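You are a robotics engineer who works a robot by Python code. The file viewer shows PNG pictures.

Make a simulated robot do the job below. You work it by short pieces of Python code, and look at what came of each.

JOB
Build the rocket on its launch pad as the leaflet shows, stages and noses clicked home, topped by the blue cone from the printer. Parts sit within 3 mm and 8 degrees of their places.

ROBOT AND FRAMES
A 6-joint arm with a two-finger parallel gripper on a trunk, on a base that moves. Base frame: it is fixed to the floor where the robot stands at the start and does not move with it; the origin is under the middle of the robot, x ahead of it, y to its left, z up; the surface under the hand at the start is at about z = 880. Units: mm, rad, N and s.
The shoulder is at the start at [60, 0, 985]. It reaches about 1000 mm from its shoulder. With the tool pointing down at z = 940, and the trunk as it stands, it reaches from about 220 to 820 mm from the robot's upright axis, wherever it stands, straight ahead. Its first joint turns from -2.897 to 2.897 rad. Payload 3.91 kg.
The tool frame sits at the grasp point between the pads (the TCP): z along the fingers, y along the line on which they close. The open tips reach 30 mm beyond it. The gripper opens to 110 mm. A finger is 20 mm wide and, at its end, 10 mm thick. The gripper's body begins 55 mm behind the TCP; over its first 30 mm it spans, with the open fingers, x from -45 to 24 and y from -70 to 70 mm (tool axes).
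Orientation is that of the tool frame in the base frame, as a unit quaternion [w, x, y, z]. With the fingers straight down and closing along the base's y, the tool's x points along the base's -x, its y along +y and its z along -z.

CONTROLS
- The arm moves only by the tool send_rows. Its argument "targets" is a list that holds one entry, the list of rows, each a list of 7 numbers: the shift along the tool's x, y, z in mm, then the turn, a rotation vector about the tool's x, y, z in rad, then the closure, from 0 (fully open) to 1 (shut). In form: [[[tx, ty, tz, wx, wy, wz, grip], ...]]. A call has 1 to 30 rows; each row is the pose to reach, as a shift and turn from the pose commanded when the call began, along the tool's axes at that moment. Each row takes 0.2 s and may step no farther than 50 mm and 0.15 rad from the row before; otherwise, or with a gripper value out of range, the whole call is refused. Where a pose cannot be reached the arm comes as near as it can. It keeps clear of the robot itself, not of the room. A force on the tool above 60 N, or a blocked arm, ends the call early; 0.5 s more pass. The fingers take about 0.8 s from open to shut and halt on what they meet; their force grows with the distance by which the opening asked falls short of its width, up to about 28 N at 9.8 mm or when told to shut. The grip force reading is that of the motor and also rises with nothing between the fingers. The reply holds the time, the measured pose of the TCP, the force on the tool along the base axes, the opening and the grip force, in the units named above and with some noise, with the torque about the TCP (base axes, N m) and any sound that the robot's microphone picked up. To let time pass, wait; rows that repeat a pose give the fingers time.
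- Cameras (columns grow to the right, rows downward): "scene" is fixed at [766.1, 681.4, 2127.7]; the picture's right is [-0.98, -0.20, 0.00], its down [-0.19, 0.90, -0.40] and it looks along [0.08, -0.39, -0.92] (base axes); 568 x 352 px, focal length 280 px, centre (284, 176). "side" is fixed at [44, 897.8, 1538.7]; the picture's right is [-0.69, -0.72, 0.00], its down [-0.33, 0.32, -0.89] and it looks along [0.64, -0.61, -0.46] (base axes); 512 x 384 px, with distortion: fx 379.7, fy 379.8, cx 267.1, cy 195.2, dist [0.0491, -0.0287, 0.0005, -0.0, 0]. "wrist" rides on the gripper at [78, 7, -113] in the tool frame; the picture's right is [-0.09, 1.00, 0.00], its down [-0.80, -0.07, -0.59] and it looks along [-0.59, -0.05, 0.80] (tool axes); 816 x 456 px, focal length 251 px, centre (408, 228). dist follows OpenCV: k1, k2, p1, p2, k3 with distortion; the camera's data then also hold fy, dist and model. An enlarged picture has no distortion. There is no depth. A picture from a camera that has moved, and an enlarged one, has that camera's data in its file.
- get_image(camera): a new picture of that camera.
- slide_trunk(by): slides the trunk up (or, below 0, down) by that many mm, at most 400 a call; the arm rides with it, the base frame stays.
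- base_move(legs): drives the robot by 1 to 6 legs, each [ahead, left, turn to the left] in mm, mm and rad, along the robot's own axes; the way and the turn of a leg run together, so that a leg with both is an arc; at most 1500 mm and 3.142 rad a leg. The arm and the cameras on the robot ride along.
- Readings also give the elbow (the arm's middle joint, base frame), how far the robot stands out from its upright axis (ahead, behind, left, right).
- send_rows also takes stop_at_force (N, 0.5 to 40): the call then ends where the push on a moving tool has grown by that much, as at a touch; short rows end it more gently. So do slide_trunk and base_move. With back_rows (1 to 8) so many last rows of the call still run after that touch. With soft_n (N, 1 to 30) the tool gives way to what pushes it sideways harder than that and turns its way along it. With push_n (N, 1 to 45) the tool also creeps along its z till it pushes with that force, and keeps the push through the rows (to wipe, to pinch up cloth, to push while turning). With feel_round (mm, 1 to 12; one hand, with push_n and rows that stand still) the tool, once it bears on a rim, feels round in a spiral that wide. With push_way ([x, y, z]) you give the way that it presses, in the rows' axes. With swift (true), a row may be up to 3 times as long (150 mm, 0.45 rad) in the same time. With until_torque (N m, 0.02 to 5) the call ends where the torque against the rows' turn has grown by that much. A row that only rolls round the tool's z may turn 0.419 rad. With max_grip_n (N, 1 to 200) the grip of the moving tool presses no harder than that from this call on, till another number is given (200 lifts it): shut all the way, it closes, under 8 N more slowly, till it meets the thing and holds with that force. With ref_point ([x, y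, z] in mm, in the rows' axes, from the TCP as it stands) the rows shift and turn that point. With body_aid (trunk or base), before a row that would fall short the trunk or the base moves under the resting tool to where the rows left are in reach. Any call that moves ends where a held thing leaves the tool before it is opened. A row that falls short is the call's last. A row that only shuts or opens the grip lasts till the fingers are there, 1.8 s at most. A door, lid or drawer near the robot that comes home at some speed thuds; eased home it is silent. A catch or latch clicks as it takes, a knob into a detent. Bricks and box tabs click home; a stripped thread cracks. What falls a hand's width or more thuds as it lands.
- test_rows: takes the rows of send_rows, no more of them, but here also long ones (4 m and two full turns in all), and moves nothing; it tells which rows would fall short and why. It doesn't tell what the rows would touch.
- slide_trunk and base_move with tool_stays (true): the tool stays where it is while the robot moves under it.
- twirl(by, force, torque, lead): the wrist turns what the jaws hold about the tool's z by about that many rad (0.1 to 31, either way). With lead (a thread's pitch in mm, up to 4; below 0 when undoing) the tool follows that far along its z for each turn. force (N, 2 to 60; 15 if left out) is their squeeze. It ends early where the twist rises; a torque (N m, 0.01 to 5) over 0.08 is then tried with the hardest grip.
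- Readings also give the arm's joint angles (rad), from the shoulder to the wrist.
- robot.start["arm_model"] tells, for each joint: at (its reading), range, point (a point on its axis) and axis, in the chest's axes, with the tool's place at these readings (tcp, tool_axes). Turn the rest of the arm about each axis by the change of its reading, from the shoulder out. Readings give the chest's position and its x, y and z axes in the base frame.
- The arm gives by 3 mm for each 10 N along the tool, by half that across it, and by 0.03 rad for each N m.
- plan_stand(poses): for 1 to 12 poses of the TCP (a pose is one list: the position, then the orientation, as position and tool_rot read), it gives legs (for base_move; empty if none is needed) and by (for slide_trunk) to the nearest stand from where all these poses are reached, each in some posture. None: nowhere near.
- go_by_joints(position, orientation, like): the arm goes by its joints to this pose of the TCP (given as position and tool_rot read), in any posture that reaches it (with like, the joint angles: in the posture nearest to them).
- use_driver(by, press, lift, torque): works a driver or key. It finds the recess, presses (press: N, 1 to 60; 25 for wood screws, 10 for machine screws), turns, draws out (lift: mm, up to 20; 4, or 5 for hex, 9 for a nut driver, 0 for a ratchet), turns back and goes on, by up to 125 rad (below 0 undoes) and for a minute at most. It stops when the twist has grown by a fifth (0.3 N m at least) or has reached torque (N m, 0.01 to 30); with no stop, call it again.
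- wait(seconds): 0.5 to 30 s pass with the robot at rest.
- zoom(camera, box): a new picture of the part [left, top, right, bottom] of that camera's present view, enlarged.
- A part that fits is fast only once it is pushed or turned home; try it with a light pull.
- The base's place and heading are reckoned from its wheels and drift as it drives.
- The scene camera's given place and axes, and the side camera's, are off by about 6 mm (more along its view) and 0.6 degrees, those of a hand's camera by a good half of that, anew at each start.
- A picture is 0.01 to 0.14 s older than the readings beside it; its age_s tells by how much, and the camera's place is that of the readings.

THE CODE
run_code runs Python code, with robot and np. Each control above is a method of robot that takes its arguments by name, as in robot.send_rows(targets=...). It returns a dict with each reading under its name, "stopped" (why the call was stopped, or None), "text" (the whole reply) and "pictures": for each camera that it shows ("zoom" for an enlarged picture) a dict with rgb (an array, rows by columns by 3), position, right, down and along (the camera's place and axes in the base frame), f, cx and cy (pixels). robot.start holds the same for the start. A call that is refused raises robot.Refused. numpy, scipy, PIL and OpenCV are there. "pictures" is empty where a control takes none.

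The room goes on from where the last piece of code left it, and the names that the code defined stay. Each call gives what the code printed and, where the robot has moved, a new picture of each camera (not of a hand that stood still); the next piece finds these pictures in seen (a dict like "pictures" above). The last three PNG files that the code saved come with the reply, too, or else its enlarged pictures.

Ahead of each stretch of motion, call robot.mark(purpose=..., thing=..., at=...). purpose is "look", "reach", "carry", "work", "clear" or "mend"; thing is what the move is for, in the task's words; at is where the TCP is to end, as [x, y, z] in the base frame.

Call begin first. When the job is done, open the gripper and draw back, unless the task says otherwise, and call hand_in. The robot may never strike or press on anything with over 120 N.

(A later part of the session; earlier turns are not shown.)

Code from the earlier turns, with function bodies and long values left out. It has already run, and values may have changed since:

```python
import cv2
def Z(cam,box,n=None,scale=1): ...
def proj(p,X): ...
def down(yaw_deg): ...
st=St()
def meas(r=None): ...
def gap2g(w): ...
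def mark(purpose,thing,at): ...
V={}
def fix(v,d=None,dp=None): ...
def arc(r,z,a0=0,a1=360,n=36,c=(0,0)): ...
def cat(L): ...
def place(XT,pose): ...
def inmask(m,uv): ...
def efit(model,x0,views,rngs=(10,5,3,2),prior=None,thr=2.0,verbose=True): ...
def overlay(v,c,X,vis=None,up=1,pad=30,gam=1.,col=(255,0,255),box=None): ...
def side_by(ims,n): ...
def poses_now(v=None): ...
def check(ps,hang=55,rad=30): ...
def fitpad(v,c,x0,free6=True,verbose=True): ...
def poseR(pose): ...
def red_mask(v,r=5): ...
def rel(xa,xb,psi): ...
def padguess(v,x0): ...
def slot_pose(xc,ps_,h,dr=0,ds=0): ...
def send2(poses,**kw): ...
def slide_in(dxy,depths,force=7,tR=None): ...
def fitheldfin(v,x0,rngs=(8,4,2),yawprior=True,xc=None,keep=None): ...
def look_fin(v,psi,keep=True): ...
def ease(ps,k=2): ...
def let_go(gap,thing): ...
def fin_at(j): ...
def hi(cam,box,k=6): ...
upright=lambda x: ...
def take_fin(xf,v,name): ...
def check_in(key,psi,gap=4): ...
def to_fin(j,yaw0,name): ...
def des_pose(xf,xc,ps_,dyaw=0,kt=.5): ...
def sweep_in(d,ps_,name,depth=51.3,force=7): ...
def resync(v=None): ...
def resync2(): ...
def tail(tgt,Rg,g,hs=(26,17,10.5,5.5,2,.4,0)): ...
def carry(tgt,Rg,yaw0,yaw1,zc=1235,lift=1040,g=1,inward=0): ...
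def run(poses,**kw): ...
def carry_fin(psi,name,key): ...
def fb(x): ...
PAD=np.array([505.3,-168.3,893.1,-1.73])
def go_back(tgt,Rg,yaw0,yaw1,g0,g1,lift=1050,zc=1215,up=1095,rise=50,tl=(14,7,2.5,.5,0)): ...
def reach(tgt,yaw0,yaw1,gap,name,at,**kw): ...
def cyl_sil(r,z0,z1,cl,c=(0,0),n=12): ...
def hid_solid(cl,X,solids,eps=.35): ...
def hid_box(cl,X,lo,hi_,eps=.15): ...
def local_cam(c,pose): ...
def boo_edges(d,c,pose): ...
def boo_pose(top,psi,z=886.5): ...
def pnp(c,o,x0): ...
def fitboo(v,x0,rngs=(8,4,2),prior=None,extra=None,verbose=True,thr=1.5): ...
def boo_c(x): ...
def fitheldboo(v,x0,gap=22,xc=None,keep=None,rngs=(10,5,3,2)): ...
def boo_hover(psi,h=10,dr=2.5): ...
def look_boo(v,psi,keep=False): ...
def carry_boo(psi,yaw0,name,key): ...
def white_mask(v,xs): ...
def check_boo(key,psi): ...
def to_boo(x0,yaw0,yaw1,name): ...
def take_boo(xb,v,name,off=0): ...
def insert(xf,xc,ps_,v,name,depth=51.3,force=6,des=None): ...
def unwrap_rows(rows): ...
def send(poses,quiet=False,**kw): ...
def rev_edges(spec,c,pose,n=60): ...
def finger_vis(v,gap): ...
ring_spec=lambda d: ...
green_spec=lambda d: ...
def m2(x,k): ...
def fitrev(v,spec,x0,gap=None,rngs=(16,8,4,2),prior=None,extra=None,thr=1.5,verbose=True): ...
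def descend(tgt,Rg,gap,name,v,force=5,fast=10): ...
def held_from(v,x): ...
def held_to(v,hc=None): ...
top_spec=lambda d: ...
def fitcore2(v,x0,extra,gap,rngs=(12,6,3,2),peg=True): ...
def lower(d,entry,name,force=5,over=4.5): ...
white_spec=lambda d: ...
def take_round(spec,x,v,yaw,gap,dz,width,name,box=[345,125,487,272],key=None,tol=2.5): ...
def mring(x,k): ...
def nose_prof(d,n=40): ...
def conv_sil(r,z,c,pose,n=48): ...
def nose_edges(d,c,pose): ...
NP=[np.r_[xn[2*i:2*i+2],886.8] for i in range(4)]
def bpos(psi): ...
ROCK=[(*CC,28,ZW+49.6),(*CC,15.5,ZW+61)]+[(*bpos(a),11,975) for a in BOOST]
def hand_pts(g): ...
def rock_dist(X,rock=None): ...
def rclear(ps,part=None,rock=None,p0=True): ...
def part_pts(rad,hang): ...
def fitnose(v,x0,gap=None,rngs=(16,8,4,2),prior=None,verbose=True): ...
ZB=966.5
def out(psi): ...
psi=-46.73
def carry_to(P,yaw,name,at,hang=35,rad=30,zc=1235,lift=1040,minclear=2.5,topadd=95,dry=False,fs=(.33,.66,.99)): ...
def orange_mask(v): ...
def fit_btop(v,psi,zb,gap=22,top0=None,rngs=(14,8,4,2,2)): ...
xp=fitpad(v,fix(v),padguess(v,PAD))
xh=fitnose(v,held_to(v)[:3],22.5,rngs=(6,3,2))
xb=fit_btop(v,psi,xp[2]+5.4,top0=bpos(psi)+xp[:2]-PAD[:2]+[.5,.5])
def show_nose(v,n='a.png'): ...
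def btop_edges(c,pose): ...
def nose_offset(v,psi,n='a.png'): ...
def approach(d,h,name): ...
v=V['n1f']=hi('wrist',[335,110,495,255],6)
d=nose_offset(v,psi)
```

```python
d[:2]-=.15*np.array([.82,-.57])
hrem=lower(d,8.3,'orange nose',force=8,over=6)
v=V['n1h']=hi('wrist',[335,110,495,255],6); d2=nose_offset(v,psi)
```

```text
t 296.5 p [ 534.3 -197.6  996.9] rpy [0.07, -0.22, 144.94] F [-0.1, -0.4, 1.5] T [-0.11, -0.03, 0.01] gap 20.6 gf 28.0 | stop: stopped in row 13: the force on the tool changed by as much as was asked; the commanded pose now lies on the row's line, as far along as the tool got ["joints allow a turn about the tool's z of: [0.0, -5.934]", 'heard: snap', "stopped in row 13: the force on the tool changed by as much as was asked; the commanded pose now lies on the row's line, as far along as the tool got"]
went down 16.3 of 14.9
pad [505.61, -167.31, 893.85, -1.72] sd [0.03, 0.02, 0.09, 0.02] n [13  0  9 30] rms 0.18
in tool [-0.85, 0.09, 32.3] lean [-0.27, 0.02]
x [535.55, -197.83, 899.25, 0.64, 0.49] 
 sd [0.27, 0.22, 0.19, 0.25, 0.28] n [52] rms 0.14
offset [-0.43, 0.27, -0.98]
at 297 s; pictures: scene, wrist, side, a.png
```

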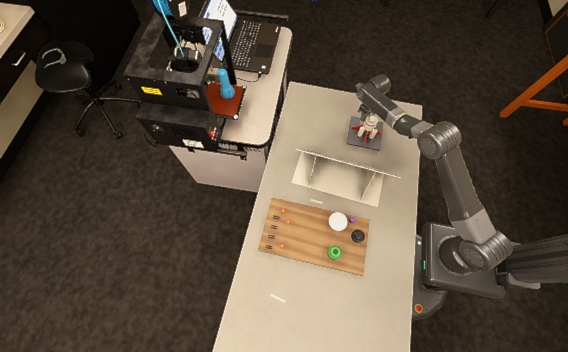

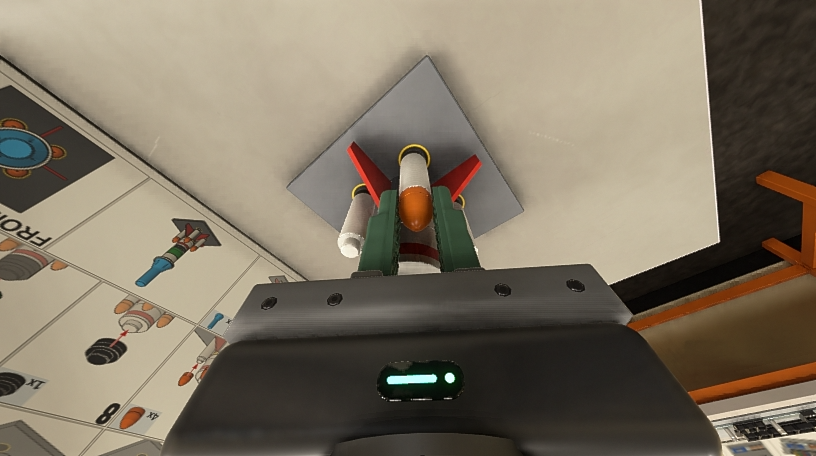

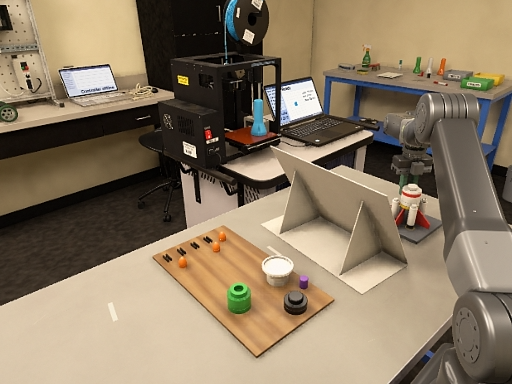

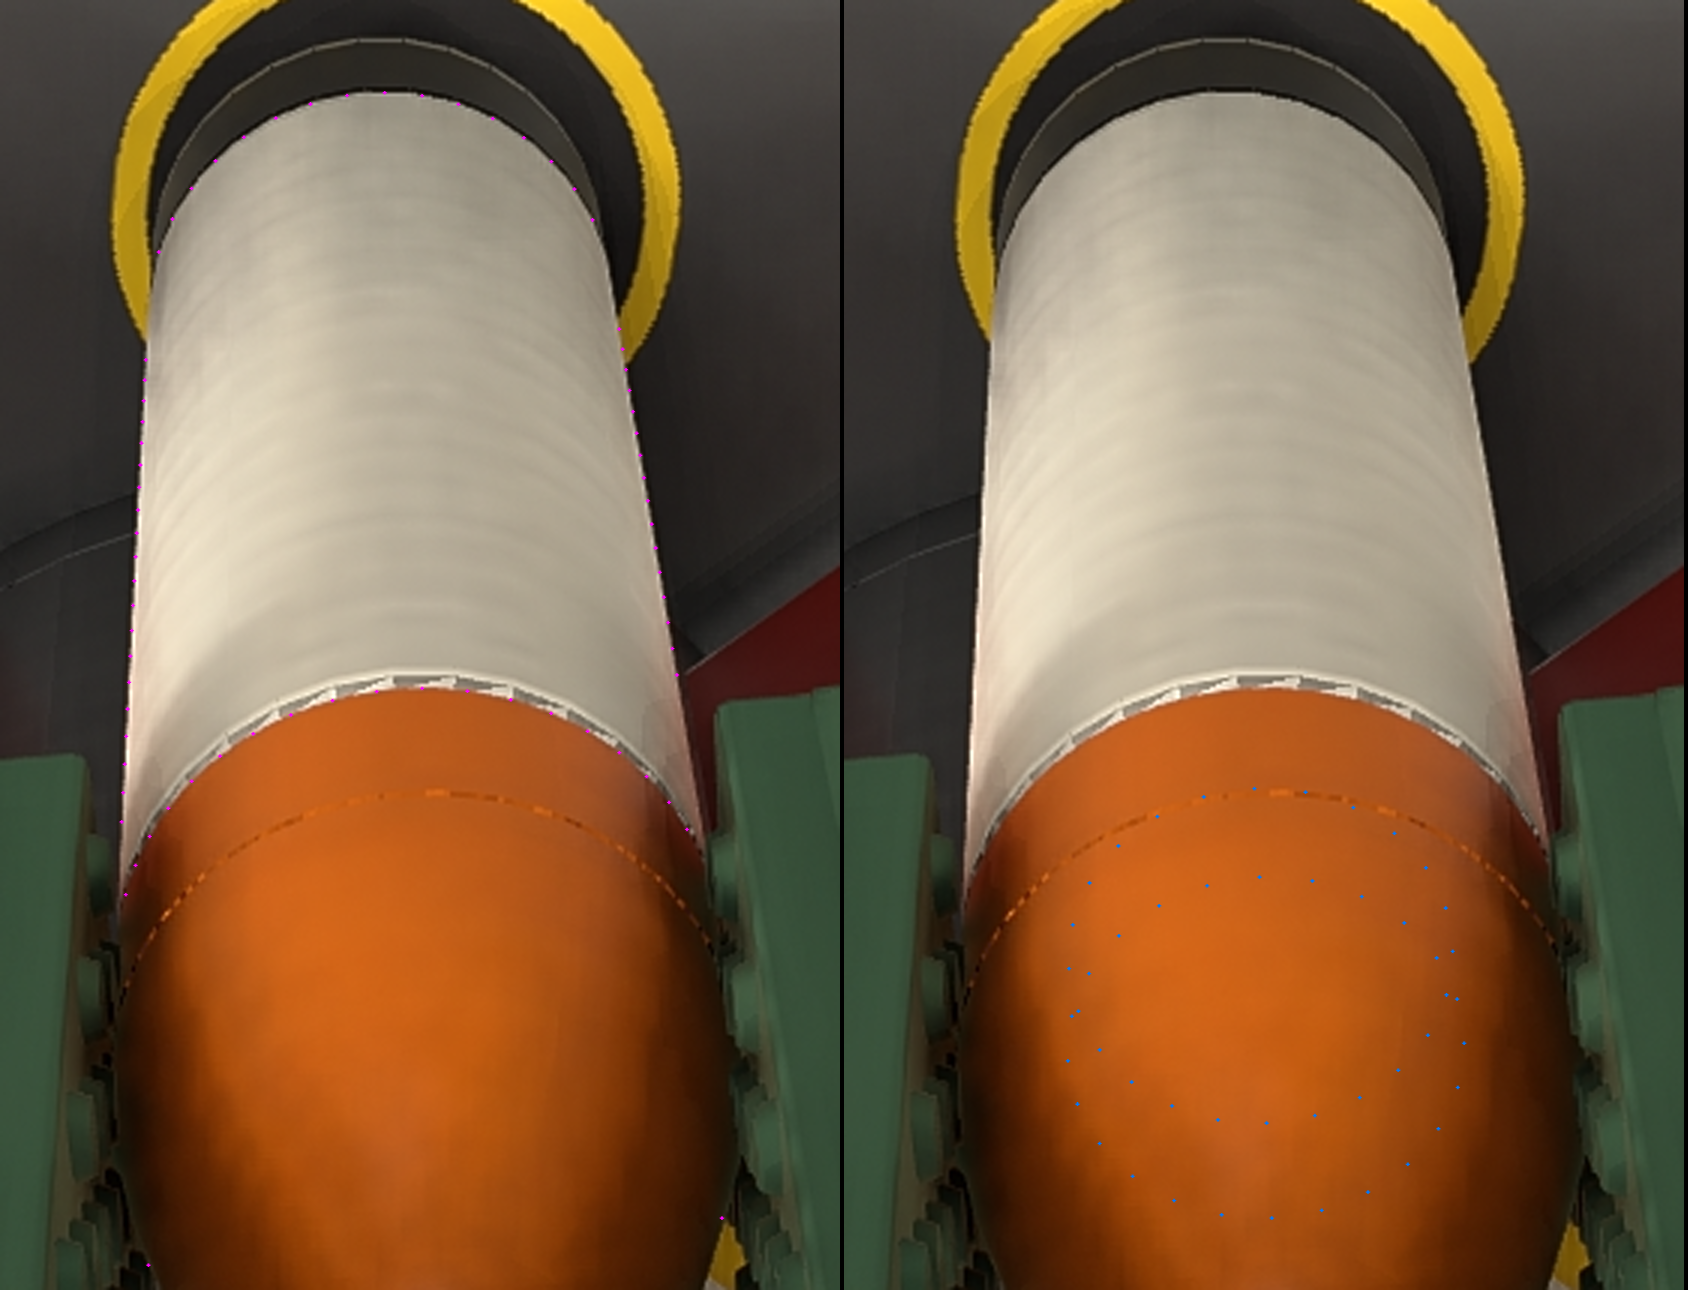

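```python
def pull(name,h=3.0,box=[350,130,486,206]):
    p0=st.p.copy(); f0=st.last['force'][2]; mark('work',name,meas()[0])
    r=send([(p0+[0,0,a],st.R,1) for a in (h*.55,h,h,h)]); pull.p0=p0+[0,0,min(max(f0*.4,0),1.5)]
    return r
b0=Z('wrist',[375,140,455,215])
pull('orange nose',3.0)
b1=Z('wrist',[375,140,455,215]); side_by([np.asarray(b0['rgb']),np.asarray(b1['rgb'])],'a.png')
```

```text
t 297.4 p [ 534.6 -198.6  999.6] rpy [0.1, -0.33, 144.94] F [-1.7, 0.0, -2.8] T [-0.07, 0.06, 0.01] gap 20.6 gf 27.8 | stop: None ['mean force: [-0.96, 0.54, -3.2]', "joints allow a turn about the tool's z of: [0.0, -5.934]"]
at 297 s; pictures: scene, wrist, side, a.png
```

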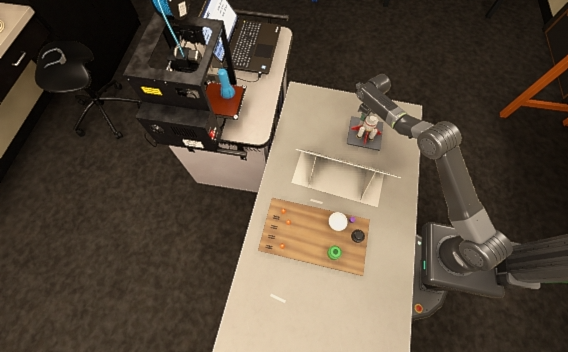

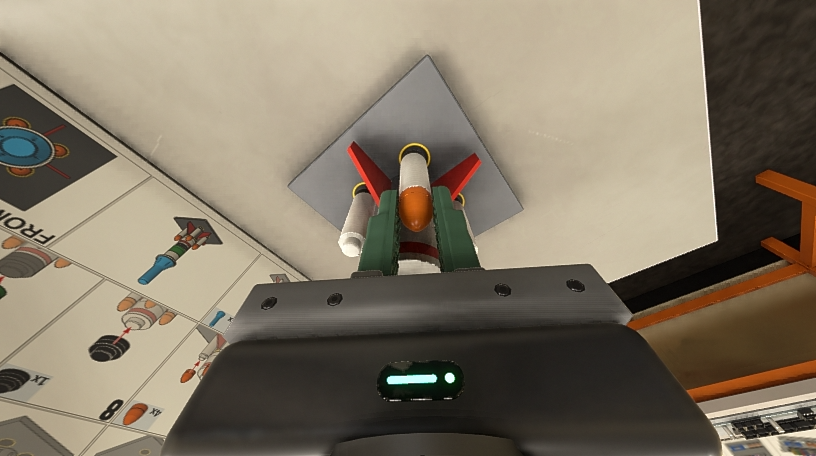

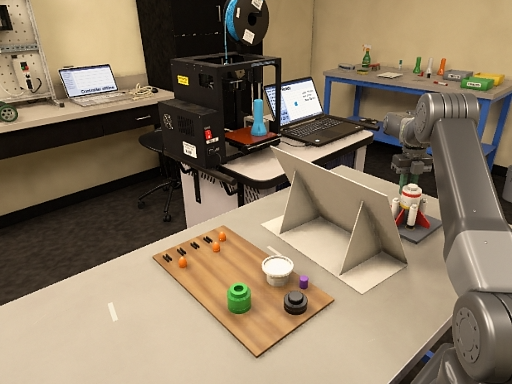

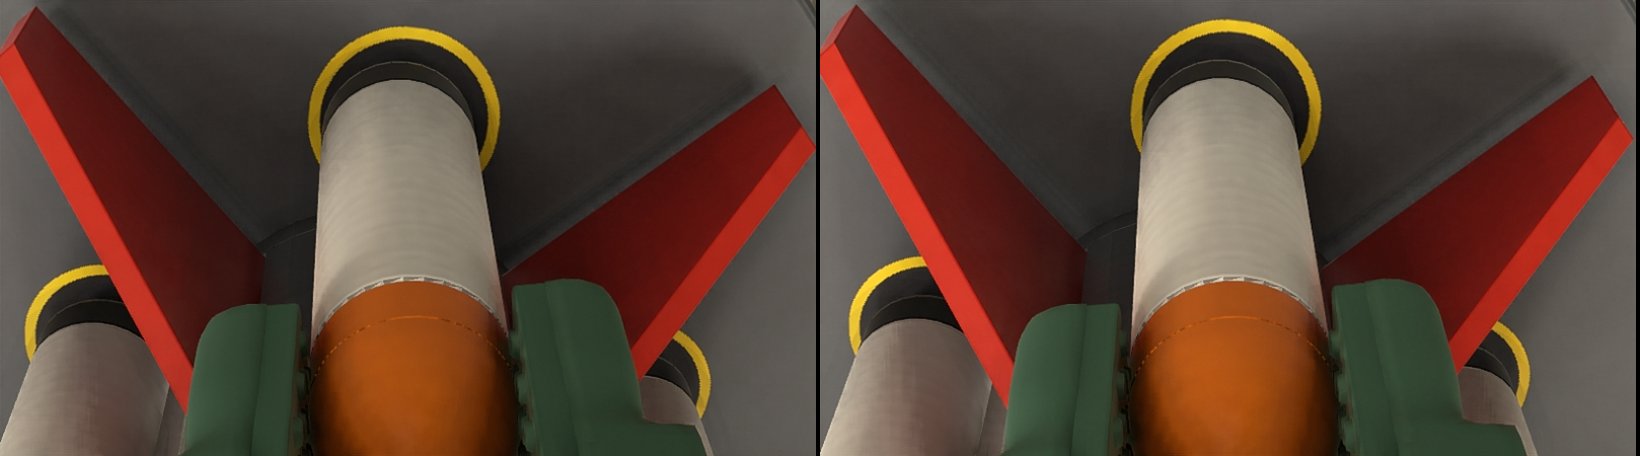

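```python
def release(gap,thing):
    mark('clear',thing,meas()[0]+[0,0,90]); r=send([(pull.p0,st.R,1),(pull.p0,st.R,gap2g(gap))]); assert r['finger_gap']>gap-3
def reach(tgt,yaw1,gap,name,at,minclear=2.,dry=False,**kw):
    tgt=np.array(tgt,float); ps=go_back(tgt,down(yaw1),st.yaw,yaw1,st.g,gap2g(gap),**kw); o=check(ps,hang=30,rad=12); rc=rclear(ps); print(rc[:9])
    if dry: return ps,o
    assert o[:,0].max()<1 and o[:,1].min()>20 and o[:,3].max()<.3 and rc.min()>minclear and abs(o[:,6]).max()<2.975
    mark('reach',name,at); r=run(ps); poses_now(); st.yaw=yaw1; return r
def take_nose(i,key):
    v=V[key+'a']=hi('wrist',[345,130,481,206],6)
    x=fitnose(v,NP[i],38,rngs=(24,12,6,3,2),prior=lambda x:np.array([(x[2]-886.8)*.7]))
    if np.hypot(*(x[:2]-NP[i][:2]))>4.5 or len(efit.E[0][0])<30: side_by([overlay(v,fix(v),fitnose.X,pad=250)],'a.png'); print('NOT AS EXPECTED'); return None
    r=descend(x[:3]+[0,0,33.],down(st.yaw),38,'orange nose',v)
    if r['stopped']: return None
    w=hi('wrist',[350,170,486,246],6)
    x=fitnose(w,held_to(w,(np.array([0,0,32.3]),np.array([0,0,-1.])))[:3],38,rngs=(20,10,5,3,2)); held_from(w,x)
    if abs(st.hc[0][0])>2 or abs(st.hc[0][1])>2.5 or not 30<st.hc[0][2]<34.5 or len(efit.E[0][0])<28: side_by([overlay(w,fix(w),fitnose.X,pad=250)],'a.png'); print('CHECK'); return None
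    r=send([(st.p,st.R,1.0)])
    w=V[key+'g']=hi('wrist',[350,170,486,246],6)
    x=fitnose(w,held_to(w,(st.hc[0]*[1,0,1],st.hc[1]))[:3],22.5,rngs=(10,5,3,2)); held_from(w,x)
    side_by([overlay(w,fix(w),fitnose.X,pad=150)],'a.png'); return w
release(33,'orange nose')
reach(NP[2]+[0,0,32+45],-160,38,'orange nose',NP[2]+[0,0,32],rise=105)
take_nose(2,'n2')
```

```text
t 298.3 p [ 535.5 -198.8  999.5] rpy [-0.33, -0.1, 144.98] F [-0.4, -0.1, -0.4] T [-0.01, 0.01, -0.01] gap 32.8 gf 0.0 | stop: None ["joints allow a turn about the tool's z of: [0.0, -5.934]"]
rows 30 ikerr 4.0 hand-leaflet 40 arm-leaflet 102 maxdq 0.09 q4min 0.46 q6max 1.58 q7 2.82..3.00
[  3.9   3.9  15.2  45.2  74.1  98.3 128.3 162.9 198. ]
Traceback (most recent call last):
  File "code112", line 22, in <module>
    reach(NP[2]+[0,0,32+45],-160,38,'orange nose',NP[2]+[0,0,32],rise=105)
    ~~~~~^^^^^^^^^^^^^^^^^^^^^^^^^^^^^^^^^^^^^^^^^^^^^^^^^^^^^^^^^^^^^^^^^
  File "code112", line 6, in reach
    assert o[:,0].max()<1 and o[:,1].min()>20 and o[:,3].max()<.3 and rc.min()>minclear and abs(o[:,6]).max()<2.975
           ^^^^^^^^^^^^^^^^^^^^^^^^^^^^^^^^^^^^^^^^^^^^^^^^^^^^^^^^^^^^^^^^^^^^^^^^^^^^^^^^^^^^^^^^^^^^^^^^^^^^^^^^
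AssertionError
at 298 s; pictures: scene, wrist, side
```

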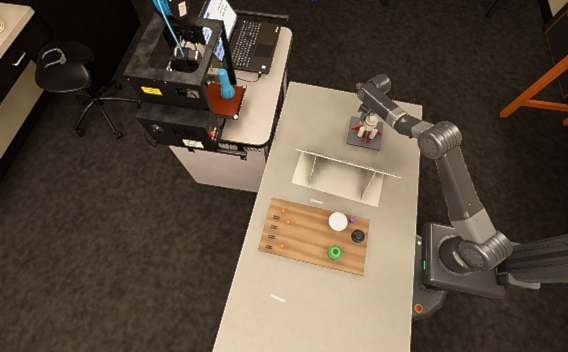

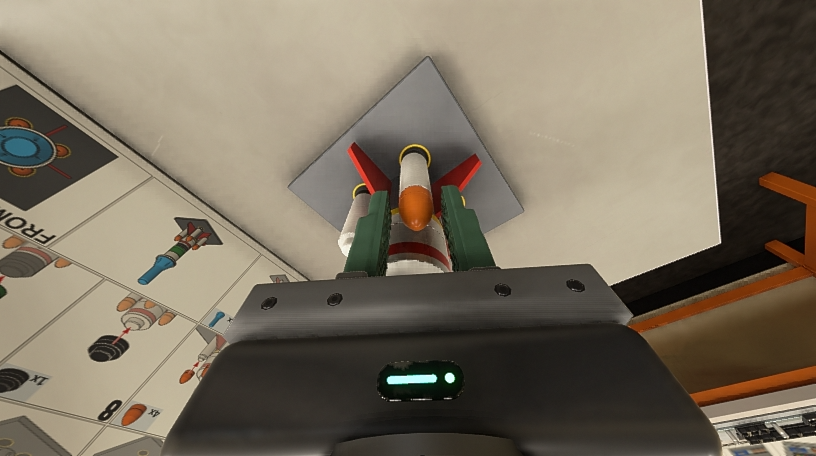

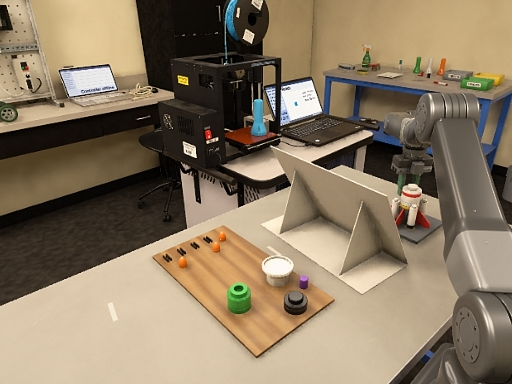

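```python
ROCK.append((*bpos(-46.73),11,997))
reach(NP[3]+[0,0,32+45],-115,38,'orange nose',NP[3]+[0,0,32],rise=105)
take_nose(3,'n2');
```

```text
rows 28 ikerr 0.0 hand-leaflet 40 arm-leaflet 102 maxdq 0.10 q4min 0.41 q6max 1.59 q7 2.02..2.93
[  3.9   3.9  15.3  45.3  74.2  98.4 128.2 162.6 197.8]
t 304.9 p [834.7 326.7 968.6] rpy [-0.16, -0.03, -114.91] F [0.1, 0.2, -0.8] T [0.01, -0.01, 0.02] gap 37.6 gf 0.0 | stop: None ["joints allow a turn about the tool's z of: [0.873, -4.887]"]
cmd [835.59, 329.05, 963.8] [0.0, 0.0, -115.0] | cam [834.9, 328.49, 968.77] [-0.21, -0.1, -114.95] | tcp [834.7 326.7 968.6] [-0.16, -0.03, -114.91] | fk [833.8 325.8 969.1] [-0.07, -0.05, -114.92]
x [836.26, 329.92, 888.43] 
 sd [0.07, 0.13, 0.32] n [44] rms 0.44
t 307.3 p [835.7 329.2 918.4] rpy [-0.32, -0.07, -114.91] F [0.0, 0.2, 0.3] T [0.01, 0.03, 0.04] gap 37.6 gf 0.1 | stop: None ["joints allow a turn about the tool's z of: [0.873, -4.887]"]
x [835.95, 328.37, 886.86] 
 sd [0.06, 0.11, 0.2] n [41] rms 0.44
in tool [-1.59, 0.57, 31.39] lean [-0.16, -0.26]
t 308.1 p [836.1 330.  918.5] rpy [-0.1, 0.06, -114.91] F [-1.4, -0.6, 0.1] T [0.0, -0.03, 0.0] gap 21.1 gf 27.8 | stop: None ['mean force: [0.06, 0.0, 0.38]', "joints allow a turn about the tool's z of: [0.873, -4.887]"]
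x [836.03, 328.54, 886.61] 
 sd [0.07, 0.11, 0.21] n [35] rms 0.41
in tool [-1.51, 0.13, 32.26] lean [-0.11, -0.11]
at 308 s; pictures: scene, wrist, side, a.png
```

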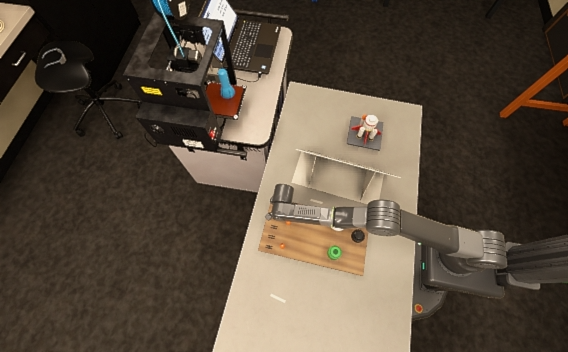

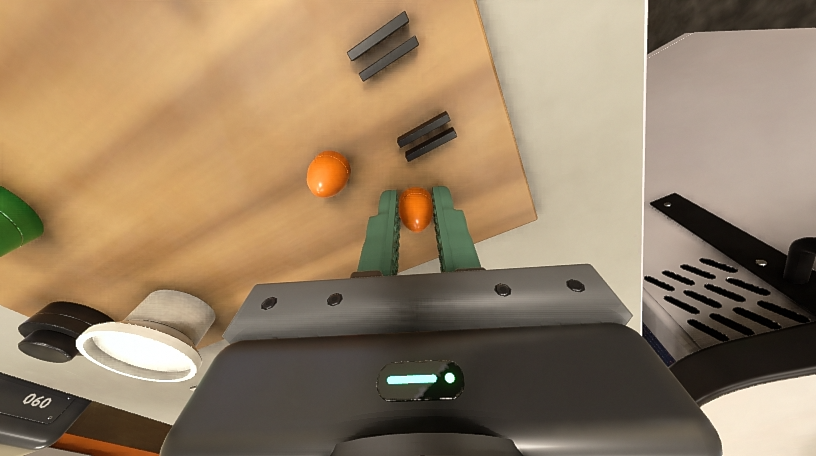

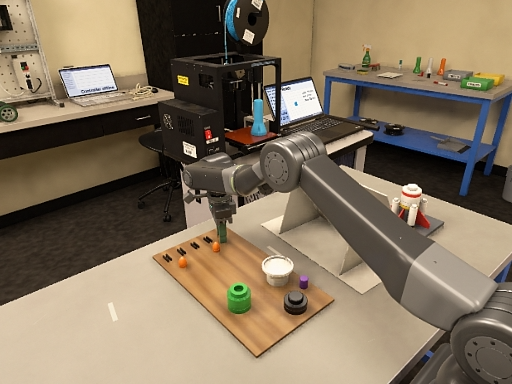

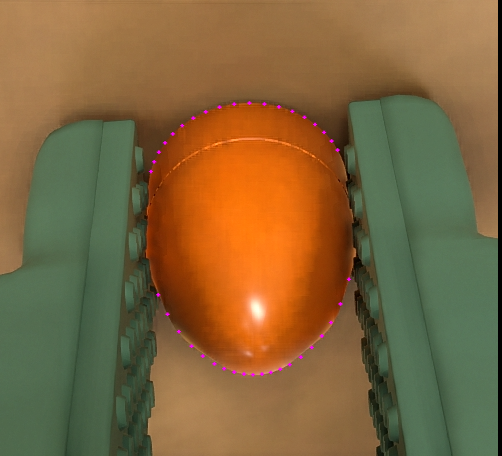

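```python
psi=43.27
carry_to(np.r_[bpos(psi)+2.0*out(psi),ZB+26],psi-180,'orange nose',np.r_[bpos(psi),ZB+32],hang=33,rad=11,zc=1215,topadd=110)
v=V['n2e']=hi('wrist',[335,110,495,255],6); d=nose_offset(v,psi)
```

```text
rows 29 ikerr 0.0 hand-leaflet 37 arm-leaflet 125 maxdq 0.10 q4min 0.42 q6max 1.56 q7 1.62..2.05
[ 538.7 -136.1 1024.8] [171.2 133.9  98.7  58.   29.2  22.2  13.5   7.1   6.5   6.5   6.5   6.5
   6.5]
t 314.7 p [ 538.6 -137.9 1025. ] rpy [0.0, 0.0, -136.46] F [0.1, -0.3, -0.2] T [-0.03, 0.02, 0.0] gap 21.1 gf 28.7 | stop: None ["joints allow a turn about the tool's z of: [1.396, -4.538]"]
cmd [538.75, -136.11, 1024.76] [0.0, 0.0, -136.73] | cam [539.41, -137.03, 1026.51] [-0.06, -0.15, -136.51] | tcp [ 538.6 -137.9 1025. ] [0.0, 0.0, -136.46] | fk [ 539.3 -137.1 1026. ] [0.11, 0.02, -136.63]
pad [505.13, -167.89, 894.16, -1.66] sd [0.03, 0.03, 0.12, 0.02] n [30 11  0 12] rms 0.22
in tool [-1.48, 0.14, 32.2] lean [-0.15, -0.06]
x [535.81, -137.72, 899.55, -0.58, 0.55] 
 sd [0.07, 0.06, 0.18, 0.06, 0.06] n [92] rms 0.28
offset [2.53, -0.47, 26.95]
at 315 s; pictures: scene, wrist, side, a.png
```

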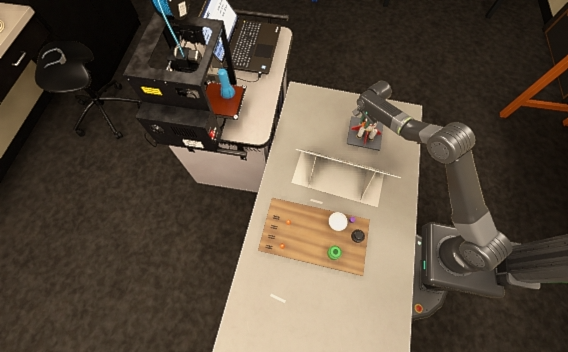

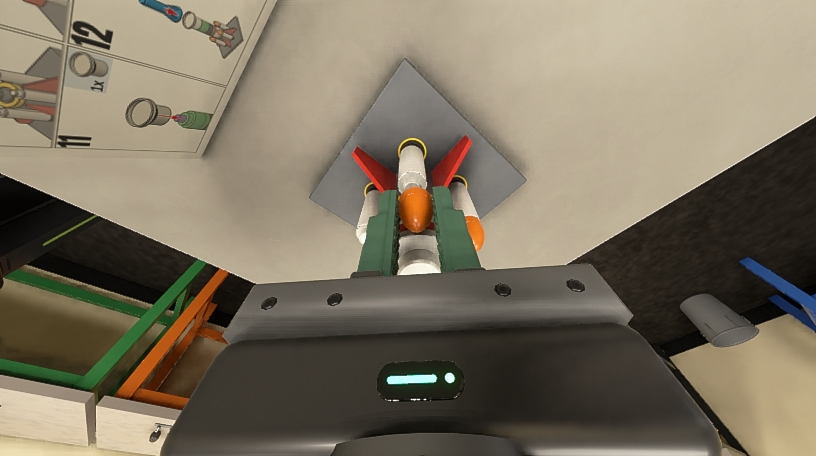

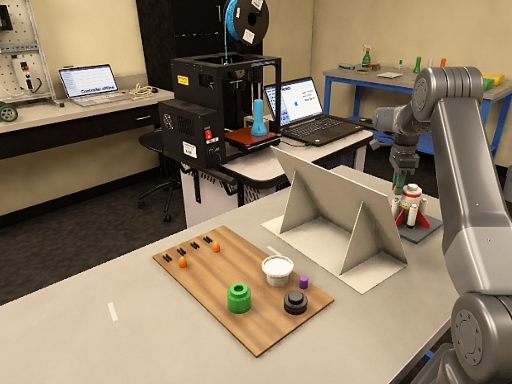

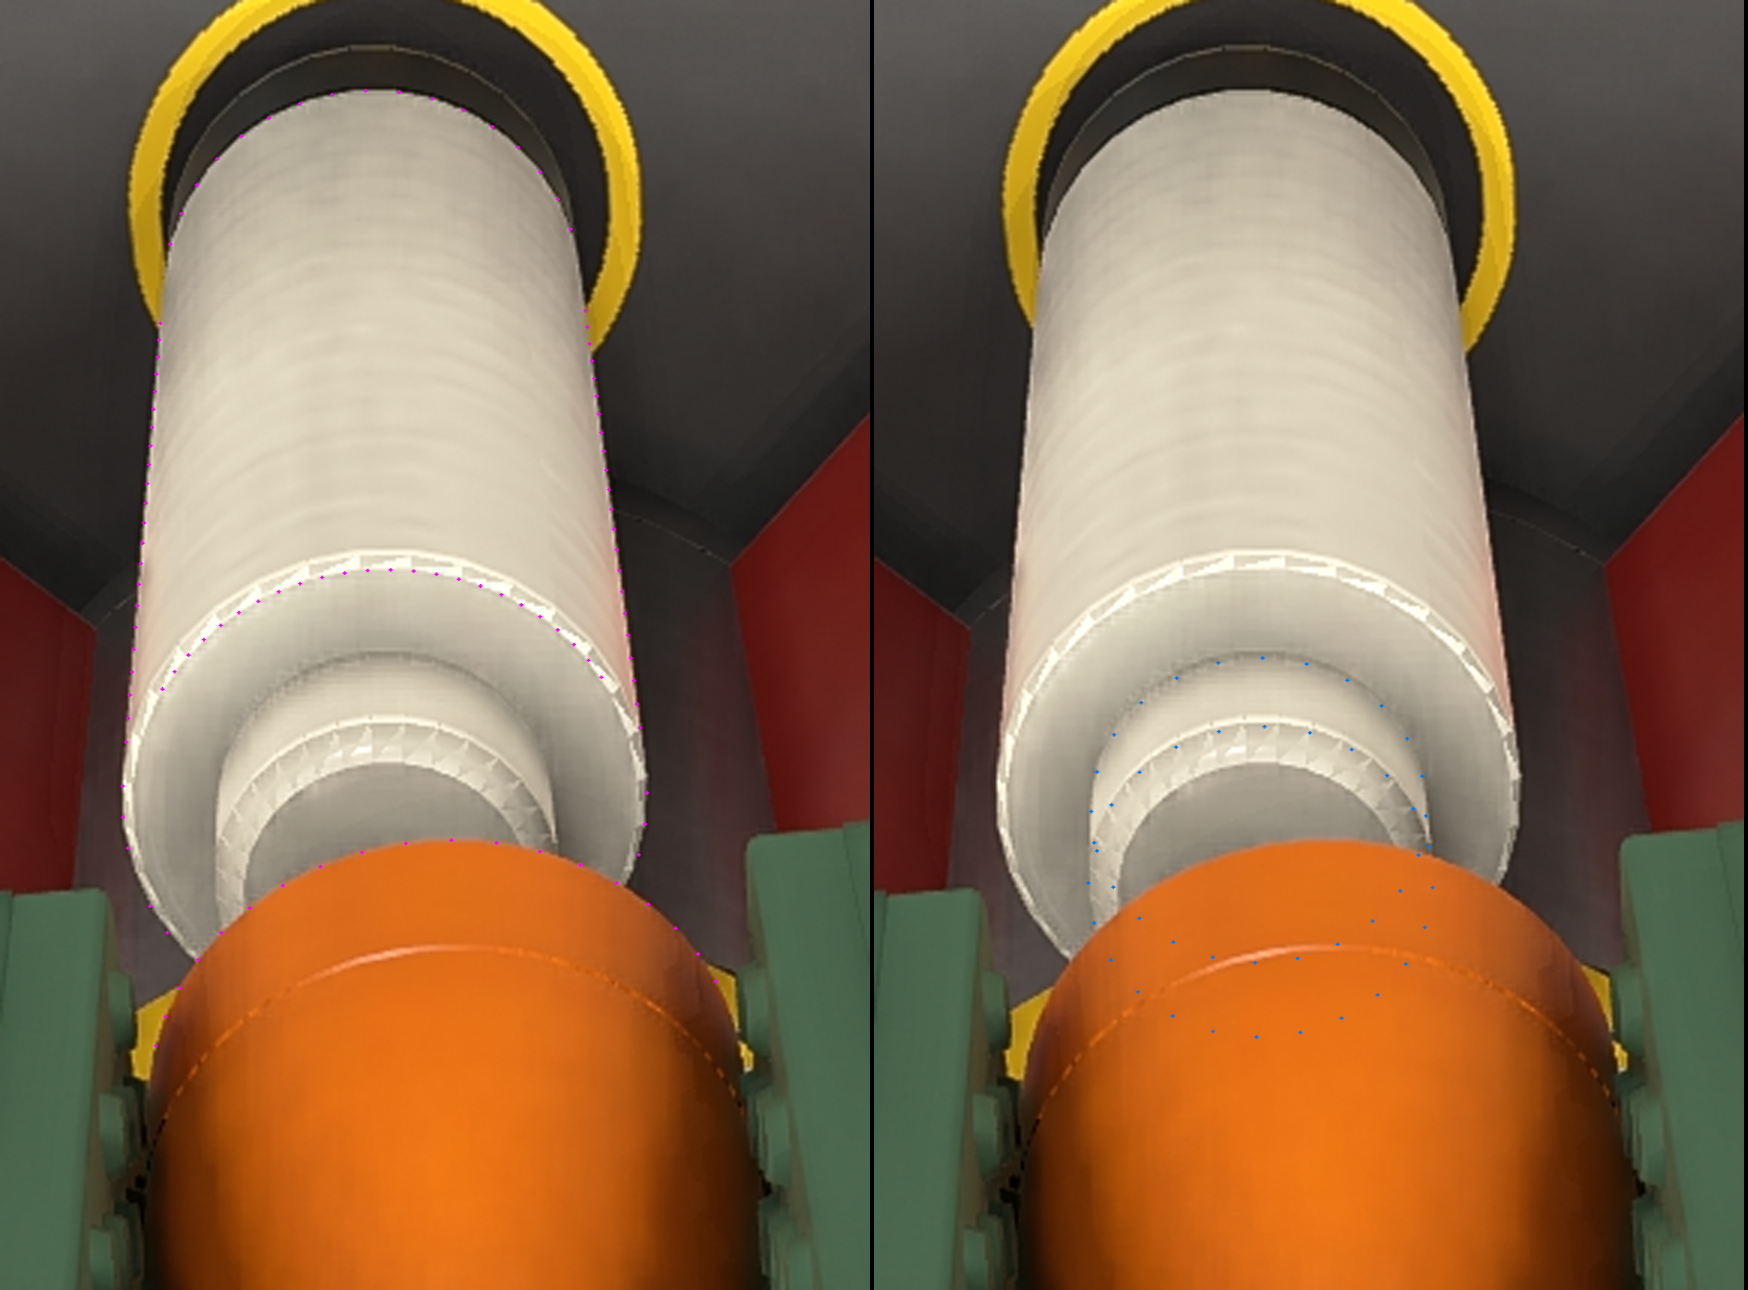

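```python
def seat_nose(d,psi,key):
    d=d.copy(); d[:2]+=[.4,.5]-.2*out(psi)
    r=approach(d,14.5,'orange nose')
    if r['stopped']: return
    v=V[key+'f']=hi('wrist',[335,110,495,255],6); d=nose_offset(v,psi,'b.png'); d[:2]-=.2*out(psi)
    if np.hypot(*d[:2])>2.5 or len(efit.E[0][0])<60: print('CHECK'); return
    hrem=lower(d,8.3,'orange nose',force=8,over=6)
    v=V[key+'h']=hi('wrist',[335,110,495,255],6); d2=nose_offset(v,psi); return 'snap' in st.last['text']
print(seat_nose(d,psi,'n2'))
```

```text
t 316.0 p [ 536.3 -136.6 1012.2] rpy [0.0, 0.0, -136.46] F [-0.8, -0.3, -1.3] T [-0.02, 0.0, -0.01] gap 21.1 gf 27.9 | stop: None ["joints allow a turn about the tool's z of: [1.396, -4.538]"]
pad [504.72, -168.17, 891.76, -1.65] sd [0.03, 0.03, 0.11, 0.02] n [30 11  0 11] rms 0.19
in tool [-1.42, 0.13, 32.07] lean [-0.07, -0.02]
x [535.3, -137.99, 897.18, -0.57, 0.47] 
 sd [0.07, 0.06, 0.18, 0.06, 0.06] n [86] rms 0.23
offset [-0.2, 0.11, 14.45]
t 319.1 p [ 537.4 -136.4  998. ] rpy [0.13, -0.3, -136.57] F [-0.7, -0.2, 2.1] T [-0.03, 0.01, -0.01] gap 21.1 gf 28.0 | stop: stopped in row 13: the force on the tool changed by as much as was asked; the commanded pose now lies on the row's line, as far along as the tool got ["joints allow a turn about the tool's z of: [1.396, -4.538]", 'heard: snap', "stopped in row 13: the force on the tool changed by as much as was asked; the commanded pose now lies on the row's line, as far along as the tool got"]
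went down 14.2 of 14.5
pad [504.74, -168.04, 893.57, -1.7] sd [0.03, 0.03, 0.09, 0.02] n [30 10  0 11] rms 0.18
in tool [-1.89, 0.07, 32.99] lean [-0.41, 0.03]
x [535.67, -137.79, 898.98, -0.57, 0.67] 
 sd [0.3, 0.23, 0.19, 0.25, 0.32] n [52] rms 0.14
offset [-0.25, -0.2, -0.89]
True
at 319 s; pictures: scene, wrist, side, b.png, a.png
```

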